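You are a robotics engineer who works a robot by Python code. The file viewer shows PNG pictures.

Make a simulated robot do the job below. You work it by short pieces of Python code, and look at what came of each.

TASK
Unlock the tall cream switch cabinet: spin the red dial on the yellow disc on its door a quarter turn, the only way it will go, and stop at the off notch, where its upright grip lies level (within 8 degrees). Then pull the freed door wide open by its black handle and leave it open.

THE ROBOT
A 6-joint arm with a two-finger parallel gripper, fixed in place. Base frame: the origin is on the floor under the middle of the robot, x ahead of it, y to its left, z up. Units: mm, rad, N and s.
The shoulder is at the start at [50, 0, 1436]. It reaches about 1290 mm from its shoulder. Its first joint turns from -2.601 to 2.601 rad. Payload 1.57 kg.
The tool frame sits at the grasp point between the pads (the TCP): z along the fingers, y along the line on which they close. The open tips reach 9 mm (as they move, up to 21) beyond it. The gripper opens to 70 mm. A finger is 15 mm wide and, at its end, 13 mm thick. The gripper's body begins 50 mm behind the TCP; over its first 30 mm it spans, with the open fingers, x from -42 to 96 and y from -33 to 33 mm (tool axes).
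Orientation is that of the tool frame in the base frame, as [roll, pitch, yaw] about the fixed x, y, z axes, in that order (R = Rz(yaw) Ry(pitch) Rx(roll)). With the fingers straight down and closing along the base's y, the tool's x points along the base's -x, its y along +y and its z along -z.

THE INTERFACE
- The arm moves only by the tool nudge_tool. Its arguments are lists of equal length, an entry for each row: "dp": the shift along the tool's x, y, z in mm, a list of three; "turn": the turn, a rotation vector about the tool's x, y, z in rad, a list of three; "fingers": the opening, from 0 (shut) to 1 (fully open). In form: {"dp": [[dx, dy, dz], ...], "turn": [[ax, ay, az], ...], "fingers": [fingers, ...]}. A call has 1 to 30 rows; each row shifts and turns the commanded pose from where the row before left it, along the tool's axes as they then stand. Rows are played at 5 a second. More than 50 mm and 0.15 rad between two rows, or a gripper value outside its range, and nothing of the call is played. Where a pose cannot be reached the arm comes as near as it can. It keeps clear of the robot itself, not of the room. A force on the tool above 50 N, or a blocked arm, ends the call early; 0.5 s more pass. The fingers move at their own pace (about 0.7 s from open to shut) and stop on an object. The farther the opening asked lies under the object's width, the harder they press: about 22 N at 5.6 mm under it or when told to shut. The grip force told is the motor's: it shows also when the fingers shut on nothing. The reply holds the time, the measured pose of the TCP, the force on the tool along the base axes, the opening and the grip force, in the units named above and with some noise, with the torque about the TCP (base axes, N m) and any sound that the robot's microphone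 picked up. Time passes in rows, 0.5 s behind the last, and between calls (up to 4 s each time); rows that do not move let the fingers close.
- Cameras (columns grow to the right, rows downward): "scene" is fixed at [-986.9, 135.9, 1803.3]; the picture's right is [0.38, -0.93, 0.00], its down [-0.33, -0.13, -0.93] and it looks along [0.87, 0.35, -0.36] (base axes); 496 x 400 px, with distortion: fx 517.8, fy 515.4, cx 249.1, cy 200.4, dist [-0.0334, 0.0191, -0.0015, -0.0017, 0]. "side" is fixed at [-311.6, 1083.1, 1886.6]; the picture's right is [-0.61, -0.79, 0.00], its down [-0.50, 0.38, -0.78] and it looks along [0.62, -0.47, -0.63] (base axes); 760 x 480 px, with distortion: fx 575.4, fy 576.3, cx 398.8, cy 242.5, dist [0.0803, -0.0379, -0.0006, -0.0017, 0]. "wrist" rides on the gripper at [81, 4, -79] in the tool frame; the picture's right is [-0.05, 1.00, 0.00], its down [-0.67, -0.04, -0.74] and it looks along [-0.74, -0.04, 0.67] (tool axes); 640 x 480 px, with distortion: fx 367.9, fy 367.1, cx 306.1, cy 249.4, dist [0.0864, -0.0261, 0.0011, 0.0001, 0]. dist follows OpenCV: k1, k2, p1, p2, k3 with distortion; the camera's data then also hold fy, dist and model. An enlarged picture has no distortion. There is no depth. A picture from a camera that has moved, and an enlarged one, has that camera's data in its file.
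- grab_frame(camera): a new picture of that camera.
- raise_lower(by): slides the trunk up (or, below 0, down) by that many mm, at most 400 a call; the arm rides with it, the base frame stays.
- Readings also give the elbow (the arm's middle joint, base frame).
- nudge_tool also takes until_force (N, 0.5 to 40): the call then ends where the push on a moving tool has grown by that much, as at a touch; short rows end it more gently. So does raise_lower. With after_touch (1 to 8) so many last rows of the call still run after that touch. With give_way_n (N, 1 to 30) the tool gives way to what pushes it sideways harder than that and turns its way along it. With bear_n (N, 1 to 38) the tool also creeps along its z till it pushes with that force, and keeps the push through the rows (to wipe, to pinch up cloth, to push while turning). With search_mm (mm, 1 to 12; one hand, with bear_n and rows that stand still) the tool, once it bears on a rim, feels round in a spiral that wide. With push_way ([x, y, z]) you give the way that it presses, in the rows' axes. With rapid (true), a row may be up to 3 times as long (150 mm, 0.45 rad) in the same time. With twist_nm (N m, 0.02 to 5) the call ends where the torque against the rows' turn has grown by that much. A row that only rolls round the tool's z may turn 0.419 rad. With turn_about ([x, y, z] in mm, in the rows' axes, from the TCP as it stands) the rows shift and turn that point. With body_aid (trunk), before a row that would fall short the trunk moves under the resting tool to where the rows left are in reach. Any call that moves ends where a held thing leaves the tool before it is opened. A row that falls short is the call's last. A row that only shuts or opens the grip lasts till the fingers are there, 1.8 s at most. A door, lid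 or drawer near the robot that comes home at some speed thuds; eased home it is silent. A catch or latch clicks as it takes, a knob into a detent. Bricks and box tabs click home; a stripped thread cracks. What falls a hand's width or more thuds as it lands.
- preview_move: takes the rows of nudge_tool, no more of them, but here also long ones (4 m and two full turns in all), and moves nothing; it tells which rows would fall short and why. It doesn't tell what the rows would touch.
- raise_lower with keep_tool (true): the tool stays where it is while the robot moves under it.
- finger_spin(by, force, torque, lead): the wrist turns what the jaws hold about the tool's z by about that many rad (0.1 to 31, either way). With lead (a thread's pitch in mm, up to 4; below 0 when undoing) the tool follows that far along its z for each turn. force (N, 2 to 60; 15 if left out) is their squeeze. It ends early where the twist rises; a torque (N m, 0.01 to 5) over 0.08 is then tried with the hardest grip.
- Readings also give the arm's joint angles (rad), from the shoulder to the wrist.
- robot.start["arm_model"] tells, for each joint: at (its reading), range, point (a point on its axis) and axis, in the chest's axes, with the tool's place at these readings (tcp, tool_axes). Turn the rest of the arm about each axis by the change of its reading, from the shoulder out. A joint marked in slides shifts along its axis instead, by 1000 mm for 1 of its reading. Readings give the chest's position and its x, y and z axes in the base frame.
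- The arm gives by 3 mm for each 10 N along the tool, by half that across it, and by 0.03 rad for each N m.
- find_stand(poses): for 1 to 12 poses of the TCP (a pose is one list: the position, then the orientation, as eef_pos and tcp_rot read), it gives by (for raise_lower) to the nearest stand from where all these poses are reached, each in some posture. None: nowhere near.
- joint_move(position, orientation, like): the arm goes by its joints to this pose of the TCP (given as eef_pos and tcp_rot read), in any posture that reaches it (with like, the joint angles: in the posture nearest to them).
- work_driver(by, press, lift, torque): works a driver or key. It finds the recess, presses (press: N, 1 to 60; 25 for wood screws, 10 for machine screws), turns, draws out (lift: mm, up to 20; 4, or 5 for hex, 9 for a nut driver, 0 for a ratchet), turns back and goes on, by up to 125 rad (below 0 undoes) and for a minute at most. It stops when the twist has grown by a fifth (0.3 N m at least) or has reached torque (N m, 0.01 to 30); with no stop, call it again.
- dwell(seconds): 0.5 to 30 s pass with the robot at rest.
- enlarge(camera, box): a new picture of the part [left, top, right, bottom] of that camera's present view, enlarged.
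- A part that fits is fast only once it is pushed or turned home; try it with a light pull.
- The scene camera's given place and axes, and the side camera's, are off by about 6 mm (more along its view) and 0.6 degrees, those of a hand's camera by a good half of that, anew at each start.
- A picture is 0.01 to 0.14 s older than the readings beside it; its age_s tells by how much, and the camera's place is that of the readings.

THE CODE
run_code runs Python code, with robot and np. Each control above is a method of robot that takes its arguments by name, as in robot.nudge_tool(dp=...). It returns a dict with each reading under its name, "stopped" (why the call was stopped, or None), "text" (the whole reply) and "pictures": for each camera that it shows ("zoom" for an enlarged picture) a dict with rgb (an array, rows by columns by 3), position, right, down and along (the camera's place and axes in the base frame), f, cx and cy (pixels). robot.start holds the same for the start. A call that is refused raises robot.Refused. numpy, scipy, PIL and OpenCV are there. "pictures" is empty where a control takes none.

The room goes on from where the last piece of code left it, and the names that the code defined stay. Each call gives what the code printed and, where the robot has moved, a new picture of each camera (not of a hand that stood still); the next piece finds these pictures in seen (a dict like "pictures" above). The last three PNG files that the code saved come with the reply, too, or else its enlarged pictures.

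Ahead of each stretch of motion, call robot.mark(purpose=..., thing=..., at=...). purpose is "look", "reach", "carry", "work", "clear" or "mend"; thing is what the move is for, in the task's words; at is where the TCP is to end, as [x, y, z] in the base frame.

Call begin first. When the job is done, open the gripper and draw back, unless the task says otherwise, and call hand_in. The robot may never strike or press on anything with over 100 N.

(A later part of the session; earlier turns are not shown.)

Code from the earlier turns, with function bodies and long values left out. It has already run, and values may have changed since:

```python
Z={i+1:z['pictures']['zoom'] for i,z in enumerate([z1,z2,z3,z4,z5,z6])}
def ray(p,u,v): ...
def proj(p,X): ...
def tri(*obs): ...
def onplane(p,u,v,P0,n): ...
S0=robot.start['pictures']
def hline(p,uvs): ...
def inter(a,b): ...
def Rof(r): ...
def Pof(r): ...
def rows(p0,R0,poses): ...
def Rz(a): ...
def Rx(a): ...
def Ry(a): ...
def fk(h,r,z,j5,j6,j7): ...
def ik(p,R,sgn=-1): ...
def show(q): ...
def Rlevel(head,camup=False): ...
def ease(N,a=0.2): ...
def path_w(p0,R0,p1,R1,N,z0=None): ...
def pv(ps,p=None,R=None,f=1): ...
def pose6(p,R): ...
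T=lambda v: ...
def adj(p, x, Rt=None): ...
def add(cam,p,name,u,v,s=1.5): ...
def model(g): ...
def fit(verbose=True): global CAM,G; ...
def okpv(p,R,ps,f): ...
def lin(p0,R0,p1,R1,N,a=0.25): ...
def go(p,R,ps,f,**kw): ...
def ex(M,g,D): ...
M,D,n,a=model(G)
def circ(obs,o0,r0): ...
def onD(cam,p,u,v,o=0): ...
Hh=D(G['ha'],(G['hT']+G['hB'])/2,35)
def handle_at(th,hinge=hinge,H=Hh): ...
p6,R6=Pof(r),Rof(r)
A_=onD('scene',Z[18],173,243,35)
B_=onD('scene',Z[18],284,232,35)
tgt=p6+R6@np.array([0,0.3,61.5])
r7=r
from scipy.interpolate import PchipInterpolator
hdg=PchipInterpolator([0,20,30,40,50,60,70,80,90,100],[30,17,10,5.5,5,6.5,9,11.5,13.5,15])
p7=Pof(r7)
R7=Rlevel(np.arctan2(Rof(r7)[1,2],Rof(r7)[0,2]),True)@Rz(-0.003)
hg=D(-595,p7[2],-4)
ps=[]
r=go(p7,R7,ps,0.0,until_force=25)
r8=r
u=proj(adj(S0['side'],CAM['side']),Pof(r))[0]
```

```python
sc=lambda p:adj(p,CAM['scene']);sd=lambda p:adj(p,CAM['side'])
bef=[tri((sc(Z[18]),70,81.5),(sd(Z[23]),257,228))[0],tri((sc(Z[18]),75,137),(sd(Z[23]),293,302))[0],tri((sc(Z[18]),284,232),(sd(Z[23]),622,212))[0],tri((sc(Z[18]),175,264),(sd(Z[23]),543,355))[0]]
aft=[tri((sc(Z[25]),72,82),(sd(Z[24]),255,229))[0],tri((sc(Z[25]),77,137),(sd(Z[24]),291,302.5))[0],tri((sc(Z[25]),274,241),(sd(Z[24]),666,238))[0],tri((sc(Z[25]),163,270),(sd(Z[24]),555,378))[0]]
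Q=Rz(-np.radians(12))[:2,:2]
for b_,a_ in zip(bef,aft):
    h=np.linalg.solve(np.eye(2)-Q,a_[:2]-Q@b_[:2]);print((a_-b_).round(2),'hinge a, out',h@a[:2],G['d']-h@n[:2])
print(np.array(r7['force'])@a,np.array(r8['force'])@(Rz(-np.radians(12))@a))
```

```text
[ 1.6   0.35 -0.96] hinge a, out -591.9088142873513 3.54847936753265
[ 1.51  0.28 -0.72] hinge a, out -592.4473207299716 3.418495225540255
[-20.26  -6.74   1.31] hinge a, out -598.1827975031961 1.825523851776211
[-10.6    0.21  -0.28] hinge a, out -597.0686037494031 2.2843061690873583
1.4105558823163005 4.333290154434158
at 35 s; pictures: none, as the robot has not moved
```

```python
hg=D(-595,0,2.0)
def arc(p,th0,th1,N,dz,rad,a_=0.15,hgl=None):
    h=hg.copy() if hgl is None else hgl.copy();h[2]=p[2];v=p-h;r0=np.linalg.norm(v);out=[]
    for s in ease(N,a_):
        th=th0+(th1-th0)*s;k=(r0+(rad-r0)*min(1,s*6))/r0
        out.append((h+Rz(-np.radians(th-th0))@v*k+np.array([0,0,dz*s]),Rlevel(np.radians(float(hdg(th))),True)))
    return out
p8=ps[-1][0].copy();R8=ps[-1][1]
rad=np.linalg.norm((p7-hg)[:2])+0.6;print(rad,np.linalg.norm((p8-hg)[:2]))
ok=[dz for dz in np.arange(-5,5.1,1) if okpv(p8,R8,arc(p8,12,72,30,dz,rad),0.0)];print('dz ok',ok)
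ps2=arc(p8,12,72,30,0,rad)
for X,Q in ps2[::3]+ps2[-1:]: print(X.round(0),show(ik(X,Q)))
```

```text
553.443923689409 551.6070866023455
dz ok [np.float64(-3.0), np.float64(-2.0), np.float64(-1.0), np.float64(0.0), np.float64(1.0), np.float64(2.0), np.float64(3.0)]
[ 500.  595. 1070.] [62.2, 593.9, 1070.2, -90.0, -40.2, -90.0]
[ 464.  576. 1070.] [65.2, 566.8, 1070.2, -90.0, -46.1, -90.0]
[ 402.  551. 1070.] [71.2, 533.1, 1070.2, -90.0, -56.9, -90.0]
[ 338.  534. 1070.] [78.2, 513.5, 1070.2, -90.0, -68.6, -90.0]
[ 272.  525. 1070.] [85.8, 507.0, 1070.2, -90.0, -79.7, -90.0]
[ 206.  525. 1070.] [93.3, 508.6, 1070.2, -90.0, -88.1, -90.0]
[ 140.  532. 1070.] [100.5, 524.1, 1070.2, -90.0, -95.4, -90.0]
[  76.  547. 1070.] [106.8, 550.4, 1070.2, -90.0, -100.7, -90.0]
[  13.  569. 1070.] [112.1, 587.6, 1070.2, -90.0, -104.5, -90.0]
[ -35.  593. 1070.] [115.5, 624.1, 1070.2, -90.0, -106.4, -90.0]
[ -48.  600. 1070.] [116.3, 635.3, 1070.2, -90.0, -106.8, -90.0]
at 35 s; pictures: scene, wrist, side
```

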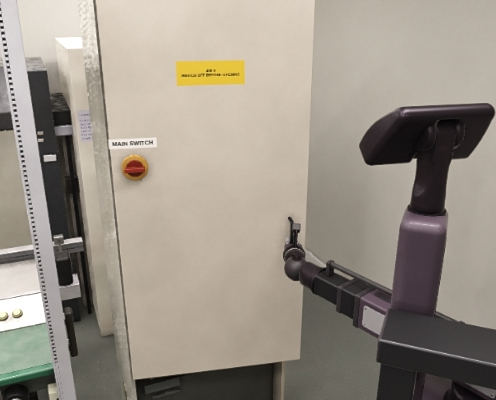

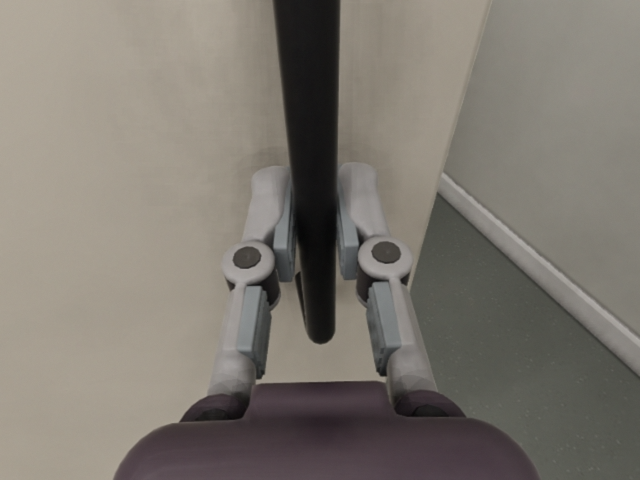

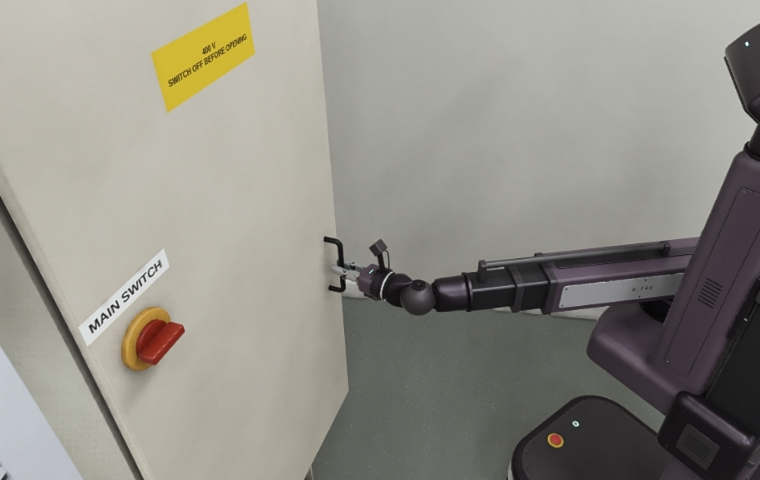

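```python
robot.mark(purpose='work',thing='cabinet door by its black handle',at=[float(x) for x in handle_at(np.pi/2).round(0)])
ps2=arc(p8,12,72,30,0.3,rad)
r=go(p8,R8,ps2,0.0);r9=r
print('force in tool',Rof(r).T@np.array(r['force']))
def doorang(p): 
    v0=(p7-hg)[:2];v=(p-hg)[:2];return np.degrees(np.arctan2(v0[1],v0[0])-np.arctan2(v[1],v[0]))%360
print('angle',doorang(Pof(r)))
u=proj(adj(S0['side'],CAM['side']),Pof(r))[0];print(u,proj(adj(S0['scene'],CAM['scene']),Pof(r)))
```

```text
time_s: 41.0
eef_pos: [-47.8, 599.3, 1071.0]
tcp_rot: [-1.944, -1.564, -1.039]
force: [0.0, 0.0, 1.4]
moment: [0.03, -0.01, -0.08]
opening: 11.2
grip_force: 21.8
joint angles: [-2.03, 0.0, 0.068, 0.087, -1.569, -1.868, -1.564]
elbow: [-187.0, 478.5, 1070.2]
joints allow a turn about the tool's z of: [4.538, -1.396]
trunk travel left (down, up): [-565.0, 405.0]
chest position: [0.7, -0.5, 1071.1]
chest axes: [[1.0, 0.0, 0.0003], [0.0, 1.0, 0.0], [-0.0003, 0.0, 1.0]]
q [116.3, 635.7, 1071.5, -89.9, -107.2, -89.6] err [ 0.116 -0.944  0.5  ] [-0.007 -0.002  0.006]
force in tool [ 1.4   -0.009 -0.003]
angle 71.96183025049068
[536.588 454.612] [[218.912 332.984]]
at 41 s; pictures: scene, wrist, side
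```

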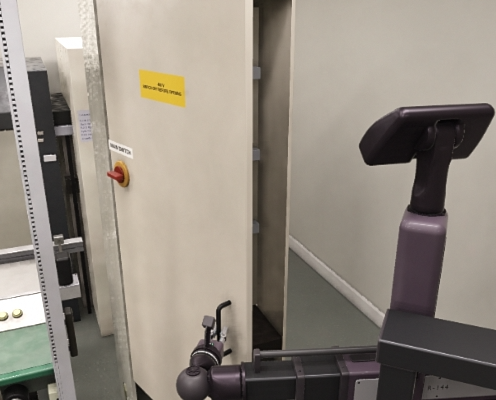

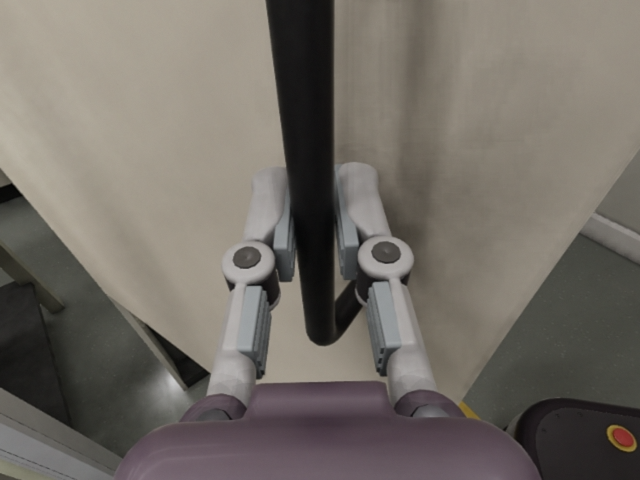

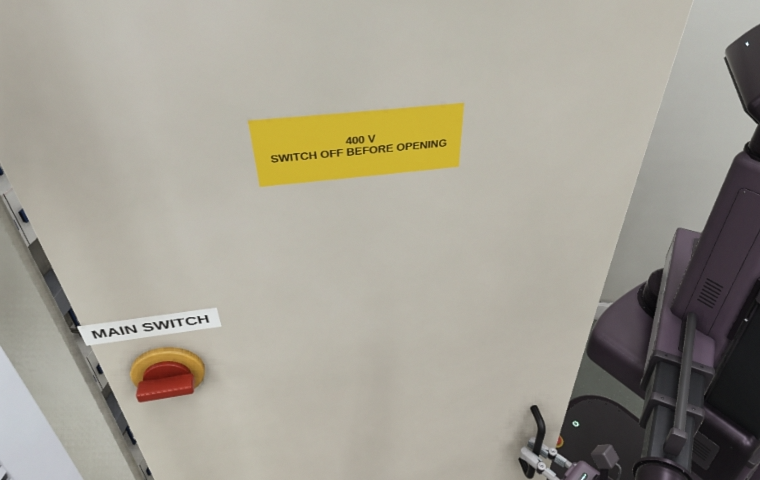

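```python
print(hline(seen['wrist'],[(0,390),(118,460)]),np.degrees(np.arctan2(1126-seen['wrist']['position'][1],0-seen['wrist']['position'][0])))
p9=ps2[-1][0].copy();R9=ps2[-1][1]@Rz(0.005)
ps3=arc(p9,72,90,12,0,rad,0.2)
print(ps3[-1][0],show(ik(*ps3[-1])))
robot.mark(purpose='work',thing='cabinet door by its black handle',at=[float(x) for x in ps3[-1][0].round(0)])
r=go(p9,R9,ps3,0.0,until_force=15);r10=r
print('force in tool',Rof(r).T@np.array(r['force']),'angle',doorang(Pof(r)))
u=proj(adj(S0['scene'],CAM['scene']),Pof(r))[0];print(u)
Z[27]=robot.enlarge(camera='scene',box=[int(u[0])-50,min(int(u[1])-50,310),int(u[0])+50,min(int(u[1])+40,400)])['pictures']['zoom']
```

```text
(array([-126.2,  582.5]), [np.float64(74.4196896796262), np.float64(74.73571491973283)]) 76.92764553422228
[-181.631  710.259 1070.5  ] [121.7, 784.1, 1070.5, -90.0, -108.2, -90.0]
Traceback (most recent call last):
  File "code26", line 6, in <module>
    r=go(p9,R9,ps3,0.0,until_force=15);r10=r
  File "code12", line 10, in go
    if 'every row' not in t: raise RuntimeError(t)
                             ^^^^^^^^^^^^^^^^^^^^^
RuntimeError: would fall short: row 9, 10, 11, 12 (row 9: the arm would meet the robot's body; short by 8.0 mm and 0.0 rad; no clear posture reaches the last pose from here; with body_aid the robot looks for a place from which the rows are in reach)
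at 41 s; pictures: scene, wrist, side
```

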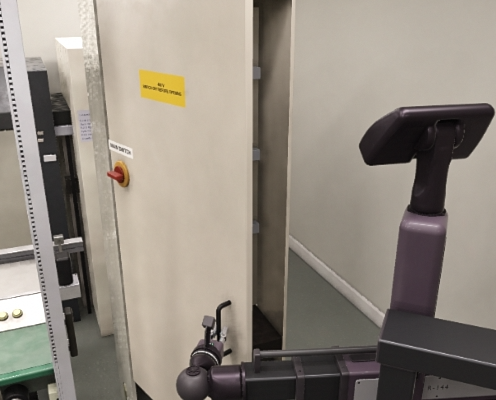

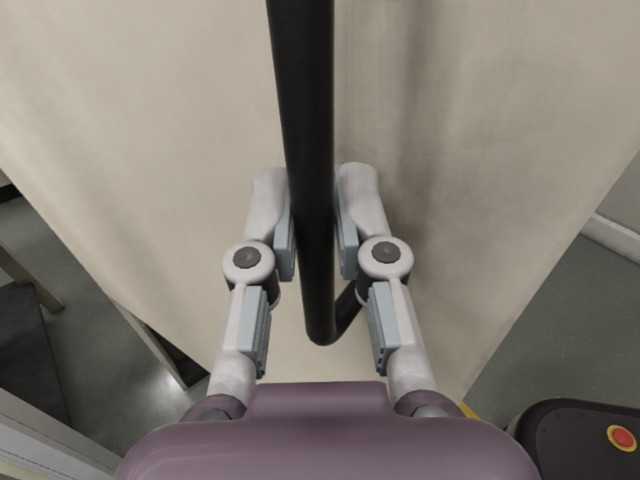

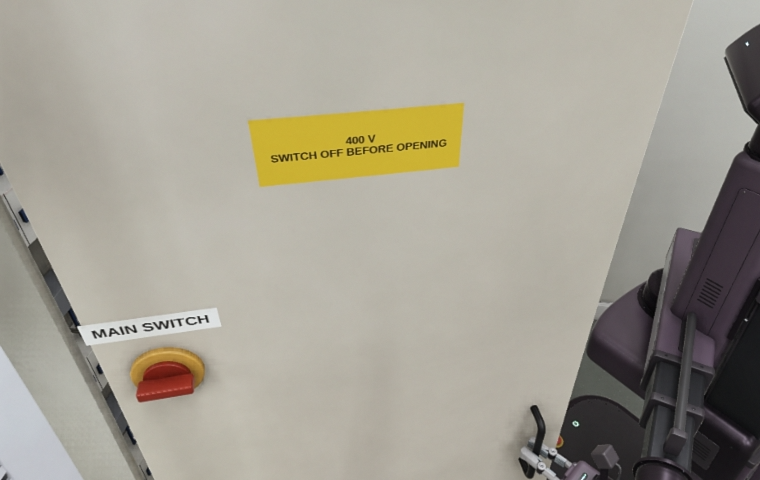

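```python
q9=ik(p9,R9)
def reach_from_here(h,r_,j6,j5=-90,j7=-90,N=12):
    qq=np.array([np.radians(h),r_,q9[2],np.radians(j5),np.radians(j6),np.radians(j7)])
    return okpv(p9,R9,[fk(*(q9+(qq-q9)*s)) for s in np.linspace(0,1,N+1)[1:]],0.0)
def bis(f,lo,hi,k=7):
    for _ in range(k):
        m=(lo+hi)/2
        if f(m): lo=m
        else: hi=m
    return lo
for r_ in (640,720,800,880): print(r_,'max heading',round(bis(lambda h:reach_from_here(h,r_,-107),116,132),2))
print('max bend',bis(lambda b:reach_from_here(118,720,-b),105,117))
for k in (-4,-2,-1,0,1,2,3,4,5,6):
    z=1071.1+50*k
    def f(h):
        X,Q=fk(np.radians(h),780,z,-np.pi/2,np.radians(-105),-np.pi/2)
        return 'None' not in robot.find_stand(poses=[pose6(X,Q)])['text']
    print(z,f(110),round(bis(f,110,148,6),1))
```

```text
640 max heading 121.25
720 max heading 121.0
800 max heading 121.0
880 max heading 121.0
max bend 116.34375
871.0999999999999 True 118.9
971.0999999999999 True 120.7
1021.0999999999999 False 110
1071.1 True 120.7
1121.1 False 110
1171.1 True 120.7
1221.1 False 110
1271.1 True 120.7
1321.1 False 110
1371.1 True 118.9
at 41 s; pictures: scene, wrist, side
```

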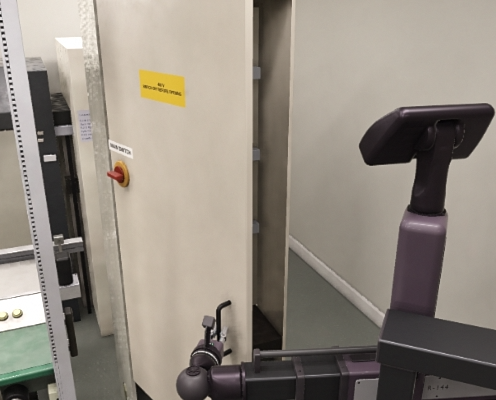

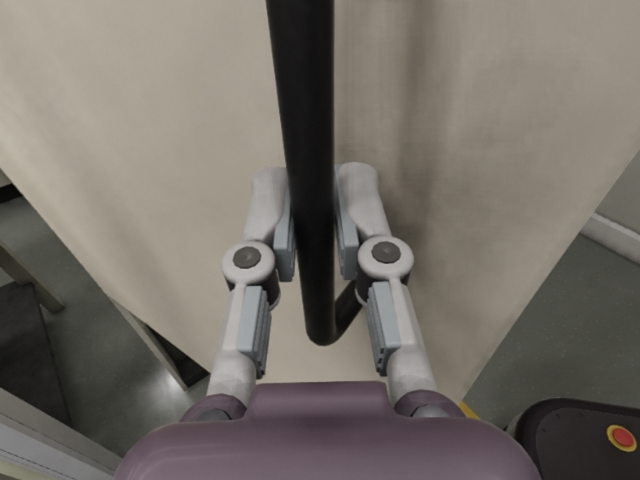

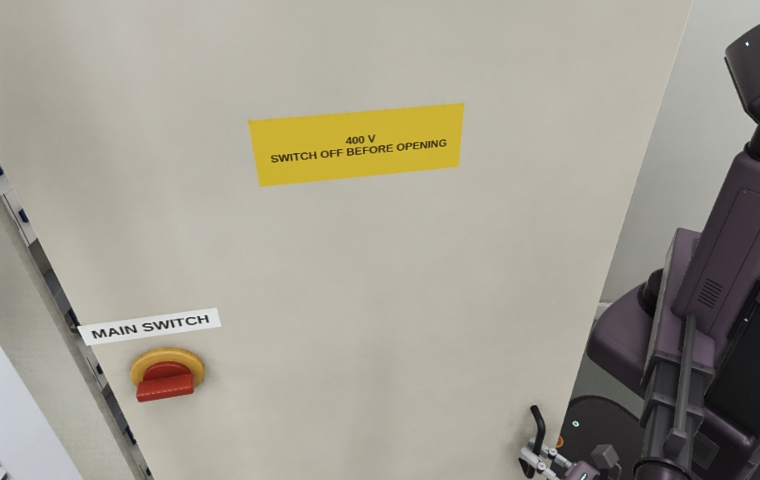

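```python
Z[28]=robot.enlarge(camera='side',box=[490,385,630,480])['pictures']['zoom']
Z[29]=robot.enlarge(camera='scene',box=[175,290,265,380])['pictures']['zoom']
Z[30]=robot.enlarge(camera='side',box=[230,80,480,210])['pictures']['zoom']
def doorpt(aa,z,o,th):
    X=D(aa,z,o);h=hg.copy();h[2]=z;return h+Rz(-np.radians(th))@(X-h)
for th in (71,72,73):
    print(th,proj(sd(Z[30]),[doorpt(G['yR'],G['yT'],0,th),doorpt(G['yR'],G['yB'],0,th),doorpt(G['yL'],G['yB'],0,th)]).round(1).tolist(),
      proj(sc(Z[29]),[doorpt(G['ha'],G['hT'],0,th),doorpt(G['ha'],G['hT']-20,36,th)]).round(1).tolist(),proj(sd(Z[28]),[doorpt(G['ha'],G['hT'],0,th),doorpt(G['ha'],G['hT']-20,36,th)]).round(1).tolist())
```

```text
71 [[707.3, 102.3], [692.1, 293.3], [94.1, 356.8]] [[305.0, 47.8], [254.9, 103.3]] [[238.0, 92.0], [273.9, 231.2]]
72 [[713.8, 111.8], [698.0, 303.9], [94.4, 362.8]] [[291.6, 54.0], [240.3, 109.4]] [[250.0, 118.2], [284.4, 259.4]]
73 [[720.1, 121.6], [703.6, 314.8], [94.5, 368.8]] [[277.8, 60.2], [225.4, 115.4]] [[261.6, 144.9], [294.5, 288.1]]
at 41 s; pictures: 203_zoom.png, 204_zoom.png, 205_zoom.png
```

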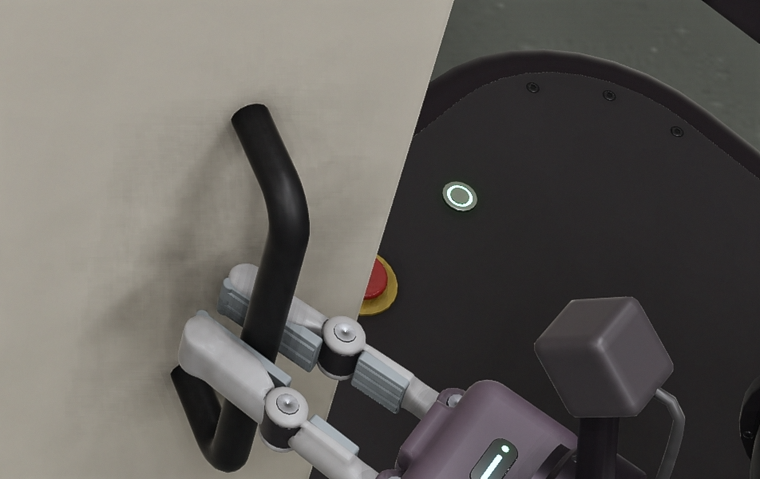

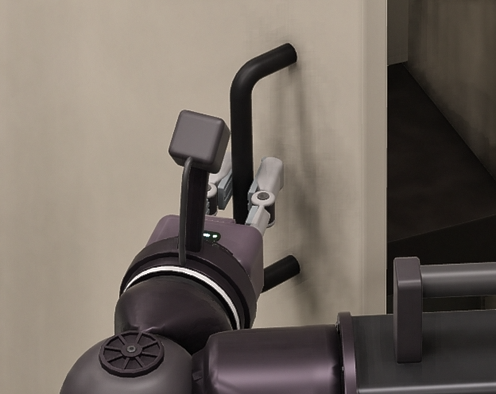

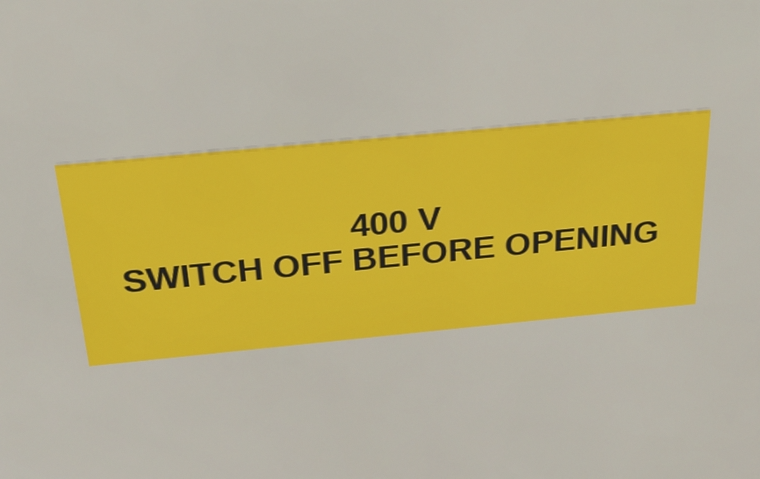

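```python
from scipy.optimize import brentq
def tcp_at(th):
    h=hg.copy();h[2]=p9[2];return h+Rz(-np.radians(th-72))@(p9-h)
def pose_bend(X,b):
    hd=brentq(lambda hd:-ik(X,Rlevel(hd,True))[4]-np.radians(b),np.radians(-15),np.radians(30));return X,Rlevel(hd,True)
def ztip(w): return 21-48.7+np.sqrt(48.7**2-(w/2-3)**2)
def clear(X,Q,w,bar,th):
    b=Q.T@(bar-X);zt=ztip(w)
    def box(y0,y1): 
        dy=max(y0-b[1],0,b[1]-y1);dz=max(b[2]-zt,0);return np.hypot(dy,dz)-6
    nn=Rz(-np.radians(th))@n;dp_=doorpt(0,0,0,th)@nn
    dd=min(dp_-(X+Q@np.array(v))@nn for v in ([0,w/2+13,zt],[0,w/2+22,zt-42],[0,36,-50]))
    return round(box(w/2,w/2+13),1),round(box(-w/2-13,-w/2),1),round(dd,1),b[1:].round(1)
TH=86
Xe,Qe=pose_bend(tcp_at(TH),113.3);qe=ik(Xe,Qe);print(Xe,show(qe),np.degrees(np.arctan2(Qe[1,2],Qe[0,2])))
bar=Xe+Qe[:,2]*1.0
def release(qe,hmax=120.75,bmax=114.3):
    out=[];ws=[22,27,33,39,45,51,57,63,70,70,70,70,70,70,70,70,70,70]
    es=[0,1.5,3.5,6,8.5,11,13.5,16,19,22,27,35,47,63,83,103,118,126]
    for w,e in zip(ws,es):
        s=min(1,e/19);q=qe.copy();q[1]+=e;q[0]+=s*(np.radians(hmax)-qe[0]);q[4]+=s*(-np.radians(bmax)-qe[4])
        out.append((*fk(*q),w))
    return out
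rel=release(qe)
for X,Q,w in rel: print(w,X.round(1),clear(X,Q,w,bar,TH))
ps3=[pose_bend(tcp_at(72+(TH-72)*s),107+6.3*s) for s in ease(12,0.2)]
print(okpv(p9,R9,ps3+[(X,Q) for X,Q,w in rel],0.0))
```

```text
[-155.014  682.262 1070.5  ] [120.6, 765.2, 1070.5, -90.0, -113.3, -90.0] 7.307201182109784
22 [-155.   682.3 1070.5] (np.float64(5.0), np.float64(5.0), np.float64(5.2), array([-0.,  1.]))
27 [-155.9  683.3 1070.5] (np.float64(6.4), np.float64(8.6), np.float64(5.0), array([1.1, 1.7]))
33 [-157.   684.6 1070.5] (np.float64(7.9), np.float64(13.1), np.float64(5.0), array([2.6, 2.7]))
39 [-158.5  686.2 1070.5] (np.float64(9.1), np.float64(17.9), np.float64(5.7), array([4.4, 4. ]))
45 [-159.9  687.9 1070.5] (np.float64(10.3), np.float64(22.7), np.float64(6.4), array([6.2, 5.2]))
51 [-161.4  689.6 1070.5] (np.float64(11.5), np.float64(27.5), np.float64(7.4), array([8. , 6.5]))
57 [-162.8  691.2 1070.5] (np.float64(12.7), np.float64(32.3), np.float64(8.5), array([9.8, 7.7]))
63 [-164.3  692.9 1070.5] (np.float64(13.9), np.float64(37.1), np.float64(9.9), array([11.6,  9. ]))
70 [-166.   694.9 1070.5] (np.float64(15.3), np.float64(42.8), np.float64(11.9), array([13.7, 10.5]))
70 [-167.6  697.4 1070.5] (np.float64(12.7), np.float64(45.5), np.float64(14.7), array([16.5, 11.8]))
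70 [-170.1  701.7 1070.5] (np.float64(8.8), np.float64(50.2), np.float64(19.5), array([21. , 13.8]))
70 [-174.2  708.6 1070.5] (np.float64(4.5), np.float64(57.8), np.float64(27.1), array([28.3, 17.1]))
70 [-180.4  718.9 1070.5] (np.float64(7.0), np.float64(69.4), np.float64(38.4), array([39.3, 22.1]))
70 [-188.5  732.7 1070.5] (np.float64(14.5), np.float64(85.0), np.float64(53.6), array([53.8, 28.6]))
70 [-198.8  749.9 1070.5] (np.float64(30.8), np.float64(104.6), np.float64(72.6), array([72.1, 36.9]))
70 [-209.   767.  1070.5] (np.float64(49.6), np.float64(124.4), np.float64(91.6), array([90.3, 45.1]))
70 [-216.7  779.9 1070.5] (np.float64(64.1), np.float64(139.2), np.float64(105.8), array([104. ,  51.3]))
70 [-220.7  786.8 1070.5] (np.float64(72.0), np.float64(147.2), np.float64(113.4), array([111.3,  54.6]))
True
at 41 s; pictures: scene, wrist, side
```

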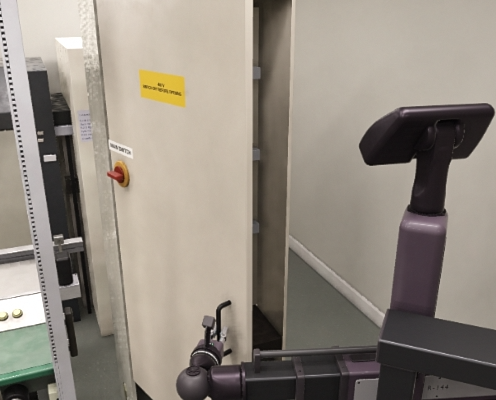

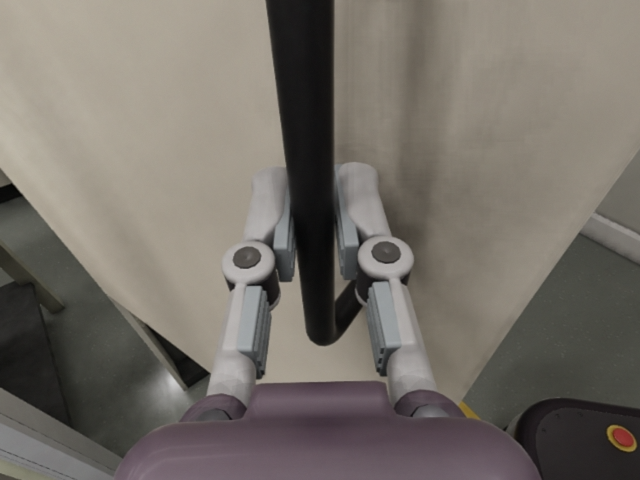

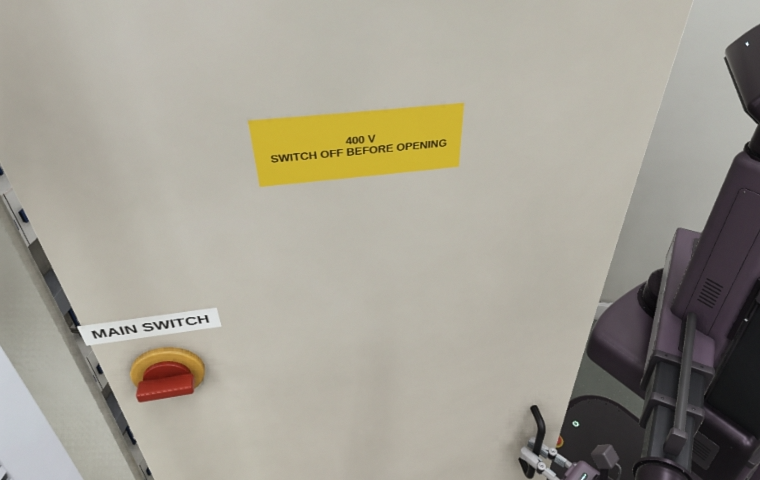

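```python
robot.mark(purpose='work',thing='cabinet door by its black handle',at=[float(x) for x in ps3[-1][0].round(0)])
r=go(p9,R9,ps3,0.0,until_force=15);r10=r
print('force in tool',Rof(r).T@np.array(r['force']),'angle',doorang(Pof(r)))
Z[31]=robot.enlarge(camera='scene',box=[115,310,205,400])['pictures']['zoom']
for th in (85,86,87): print(th,proj(sc(Z[31]),[doorpt(G['ha'],G['hT'],0,th),doorpt(G['ha'],G['hT']-20,36,th)]).round(1).tolist())
```

```text
time_s: 47.0
eef_pos: [-155.9, 680.6, 1070.1]
tcp_rot: [-1.448, -1.569, -1.57]
force: [-1.4, -1.5, -0.3]
moment: [0.2, 0.04, -0.08]
opening: 11.2
grip_force: 21.9
joint angles: [-2.105, 0.0, 0.133, 0.152, -1.571, -1.981, -1.569]
elbow: [-286.9, 571.0, 1074.2]
joints allow a turn about the tool's z of: [4.538, -1.396]
trunk travel left (down, up): [-565.0, 405.0]
chest position: [0.4, -0.4, 1071.1]
chest axes: [[1.0, 0.0, 0.0006], [0.0, 1.0, -0.0001], [-0.0006, 0.0001, 1.0]]
q [120.7, 764.9, 1070.1, -90.0, -113.6, -89.9] err [-0.886 -1.662 -0.4  ] [-0.004  0.     0.002]
force in tool [-0.297  1.317 -1.574] angle 85.96683102865312
85 [[348.9, 40.1], [285.2, 91.6]]
86 [[331.4, 45.0], [267.0, 96.1]]
87 [[313.7, 49.7], [248.5, 100.4]]
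at 47 s; pictures: scene, wrist, side, 210_zoom.png
```

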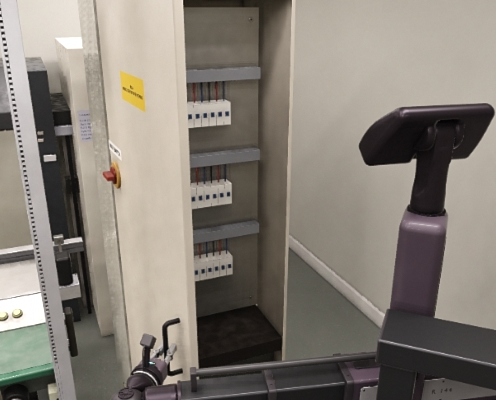

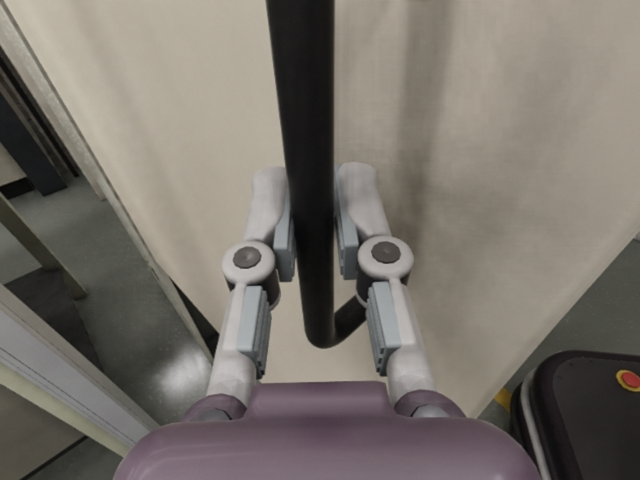

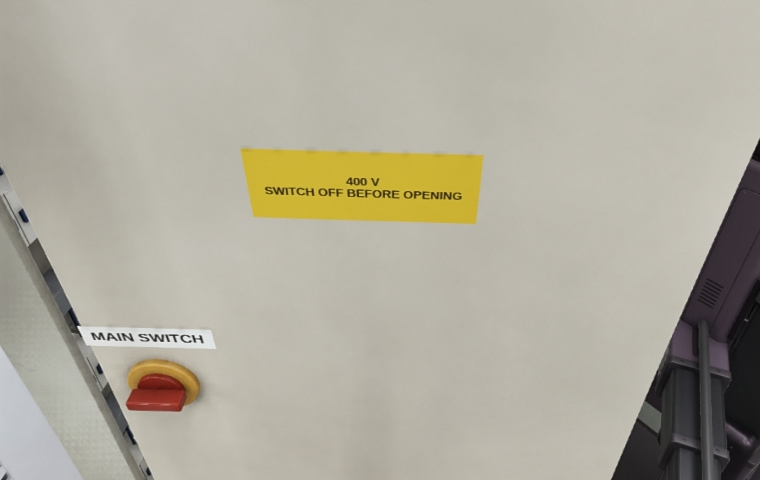

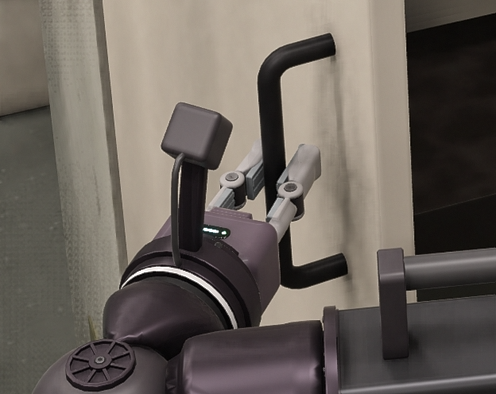

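```python
qs=np.array([np.radians(120.6),765.0,1070.4,-np.pi/2,np.radians(-113.45),-np.pi/2])
Xs,Qs=fk(*qs);bar=Xs+Qs[:,2]*0.5
ws=[21,27,33,39,45,51,57,63,70,70];es=[0,2,4.5,7.2,10,13,16,19,22,25]
rel=[]
for w,e in zip(ws,es):
    s=min(1,e/19);q=qs.copy();q[1]+=e;q[0]+=s*(np.radians(120.75)-qs[0]);q[4]+=s*(-np.radians(114.3)-qs[4]);rel.append(fk(*q));print(w,clear(*rel[-1],w,bar,86))
qr=q.copy();qend=qr.copy();qend[1]=qs[1]+150
robot.mark(purpose='clear',thing='black handle',at=[float(x) for x in fk(*qend)[0].round(0)])
r=go(Xs,Qs,rel,[round(w/70,3) for w in ws]);r11=r
Z[32]=robot.enlarge(camera='scene',box=[115,310,205,400])['pictures']['zoom']
print('bar in tool',Rof(r).T@(bar-Pof(r)))
```

```text
21 (np.float64(4.5), np.float64(4.5), np.float64(5.0), array([-0. ,  0.5]))
27 (np.float64(6.0), np.float64(9.0), np.float64(4.9), array([1.5, 1.5]))
33 (np.float64(7.1), np.float64(13.9), np.float64(5.4), array([3.4, 2.7]))
39 (np.float64(8.1), np.float64(18.9), np.float64(6.3), array([5.4, 4.1]))
45 (np.float64(9.0), np.float64(24.0), np.float64(7.4), array([7.5, 5.5]))
51 (np.float64(9.7), np.float64(29.3), np.float64(8.9), array([9.8, 7. ]))
57 (np.float64(10.5), np.float64(34.5), np.float64(10.5), array([12. ,  8.6]))
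63 (np.float64(11.3), np.float64(39.7), np.float64(12.4), array([14.2, 10.1]))
70 (np.float64(12.2), np.float64(46.0), np.float64(14.5), array([16.9, 11.4]))
70 (np.float64(9.7), np.float64(48.8), np.float64(17.4), array([19.7, 12.6]))
time_s: 49.9
eef_pos: [-169.8, 699.9, 1071.1]
tcp_rot: [2.116, -1.566, 1.142]
force: [0.3, 0.3, 0.8]
moment: [0.02, 0.01, -0.02]
opening: 70.1
grip_force: 0.0
joint angles: [-2.108, 0.0, 0.145, 0.164, -1.567, -1.99, -1.574]
elbow: [-302.2, 592.2, 1072.8]
joints allow a turn about the tool's z of: [4.538, -1.396]
trunk travel left (down, up): [-565.0, 405.0]
chest position: [0.6, -0.4, 1071.1]
chest axes: [[1.0, 0.0, 0.0003], [0.0, 1.0, -0.0001], [-0.0003, 0.0001, 1.0]]
q [120.8, 789.8, 1071.6, -89.8, -114.1, -90.2] err [-0.8    0.063  0.7  ] [ 0.004 -0.002 -0.004]
bar in tool [-0.748 19.885 13.314]
at 50 s; pictures: scene, wrist, side, 214_zoom.png
```

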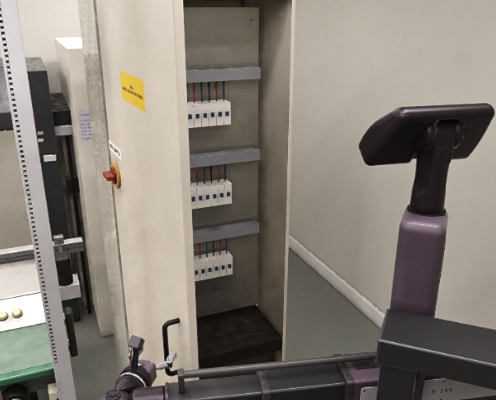

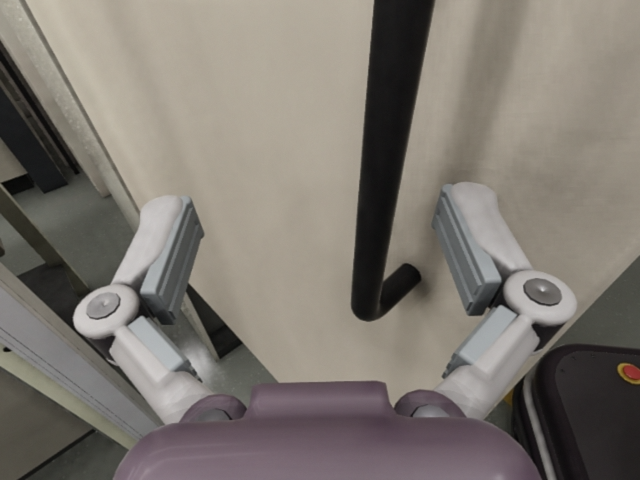

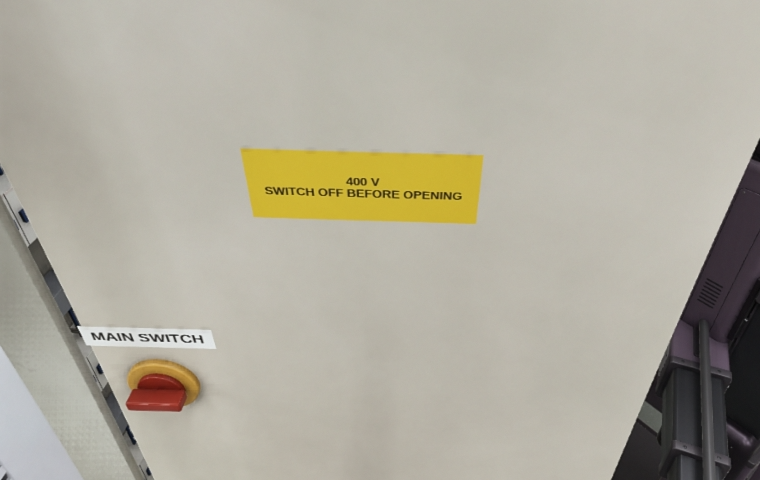

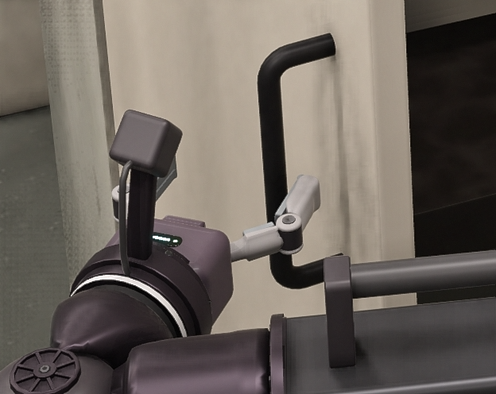

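```python
W=adj(seen['wrist'],CAM['wrist']);p,R=Pof(r11),Rof(r11)
Z[33]=robot.enlarge(camera='wrist',box=[320,130,560,330])['pictures']['zoom'];Wz=adj(Z[33],CAM['wrist'])
print('tip corners',proj(Wz,[p+R@np.array([7.4,35,9]),p+R@np.array([-7.4,35,9])]))
X,e=tri((Wz,*proj(Wz,onplane(W,377,200,p,R[:,0]))[0]),(sc(Z[32]),275,180));print('bar',R.T@(X-p),e)
print(proj(Wz,[bar,doorpt(G['ha'],G['hB'],0,86),doorpt(G['ha'],G['hB']+3,36,86)]))
```

```text
tip corners [[330.351 115.326]
 [305.239 208.546]]
bar [-5.005 19.373 15.936] [0.4, 0.4]
[[187.167 151.52 ]
 [265.588 336.783]
 [147.768 435.487]]
at 50 s; pictures: 216_zoom.png
```

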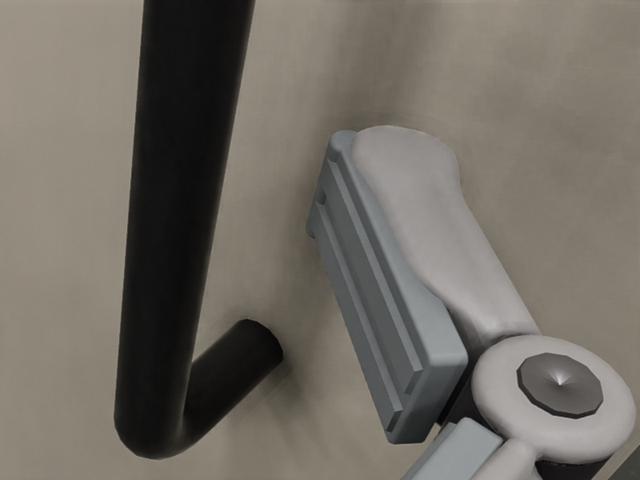

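```python
Xs,Qs=rel[-1];out=[]
for e in [29,35,43,53,67,85,105,125,140,150]:
    q=qr.copy();q[1]=qs[1]+e;s=max(0,(e-60)/90);q[4]+=np.radians(10)*s;out.append(fk(*q));print(e,clear(*out[-1],70,bar,86))
robot.mark(purpose='clear',thing='black handle',at=[float(x) for x in out[-1][0].round(0)])
r=go(Xs,Qs,out,1.0);r12=r
Z[34]=robot.enlarge(camera='scene',box=[115,310,205,400])['pictures']['zoom']
Z[35]=robot.enlarge(camera='side',box=[70,310,240,430])['pictures']['zoom']
```

```text
29 (np.float64(6.8), np.float64(52.6), np.float64(21.2), array([23.3, 14.2]))
35 (np.float64(3.9), np.float64(58.3), np.float64(26.9), array([28.8, 16.7]))
43 (np.float64(5.0), np.float64(65.9), np.float64(34.5), array([36.1, 20. ]))
53 (np.float64(9.1), np.float64(75.6), np.float64(43.9), array([45.2, 24.1]))
67 (np.float64(17.8), np.float64(92.0), np.float64(58.8), array([60.9, 29.1]))
85 (np.float64(38.4), np.float64(116.6), np.float64(79.9), array([85.1, 33.4]))
105 (np.float64(64.1), np.float64(144.0), np.float64(103.6), array([112.4,  36.6]))
125 (np.float64(90.5), np.float64(171.5), np.float64(127.5), array([140.1,  37.9]))
140 (np.float64(110.6), np.float64(192.1), np.float64(145.6), array([161. ,  37.7]))
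150 (np.float64(124.1), np.float64(205.9), np.float64(157.8), array([175.,  37.]))
time_s: 52.3
eef_pos: [-240.2, 838.1, 1069.5]
tcp_rot: [2.089, -1.563, 1.346]
force: [-0.2, -0.4, -0.3]
moment: [0.03, -0.02, 0.02]
opening: 70.1
grip_force: 0.0
joint angles: [-2.108, 0.0, 0.208, 0.225, -1.567, -1.817, -1.576]
elbow: [-365.8, 697.1, 1071.1]
joints allow a turn about the tool's z of: [4.538, -1.396]
trunk travel left (down, up): [-565.0, 405.0]
chest position: [0.6, -0.4, 1071.1]
chest axes: [[1.0, 0.0, 0.0003], [0.0, 1.0, -0.0001], [-0.0003, 0.0001, 1.0]]
q [120.8, 913.5, 1070.2, -89.8, -104.0, -90.3] err [-0.849 -0.956 -0.9  ] [ 0.006 -0.004 -0.007]
at 52 s; pictures: scene, wrist, side, 219_zoom.png, 220_zoom.png
```

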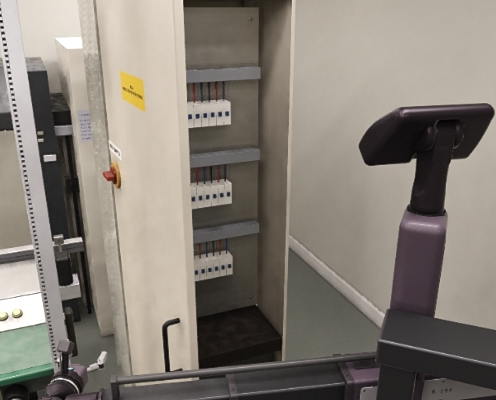

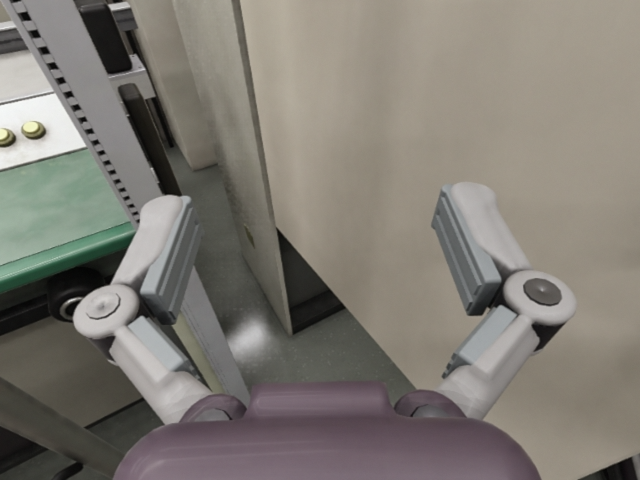

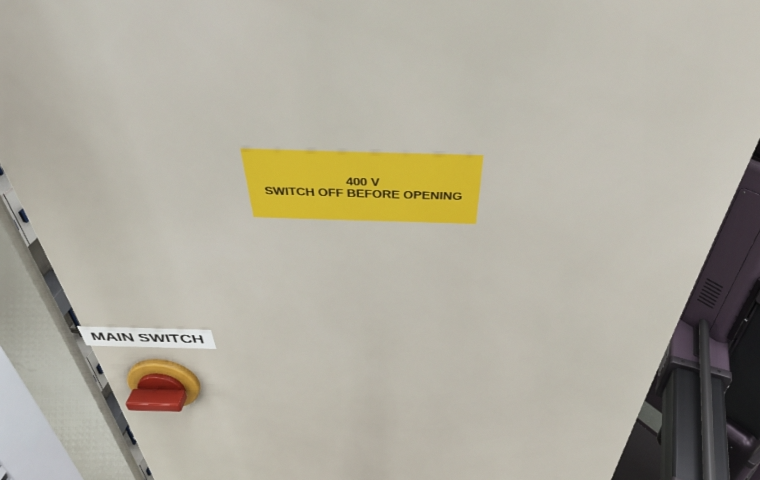

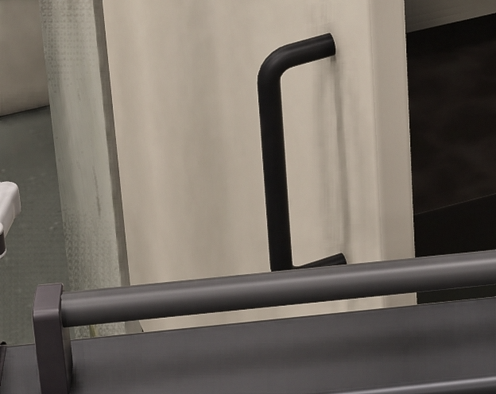

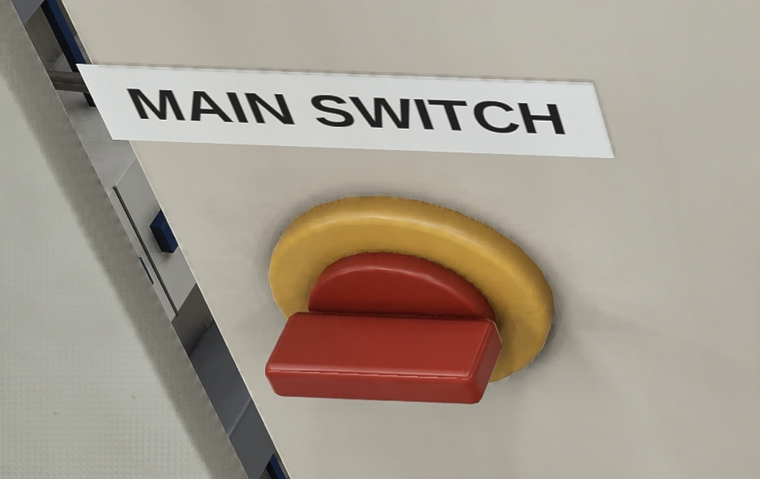

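```python
nn=Rz(-np.radians(86))@n;aa=Rz(-np.radians(86))@a
A_=onplane(sd(Z[35]),280,396,doorpt(G['ga'],0,35,86),nn);B_=onplane(sd(Z[35]),474,404,doorpt(G['ga'],0,35,86),nn)
print('grip tilt deg',np.degrees(np.arctan2(B_[2]-A_[2],(B_-A_)@aa)))
```

```text
grip tilt deg 0.8031110017473857
at 52 s; pictures: none, as the robot has not moved
```

Request:
hand_in()

```text
Handed in.
```

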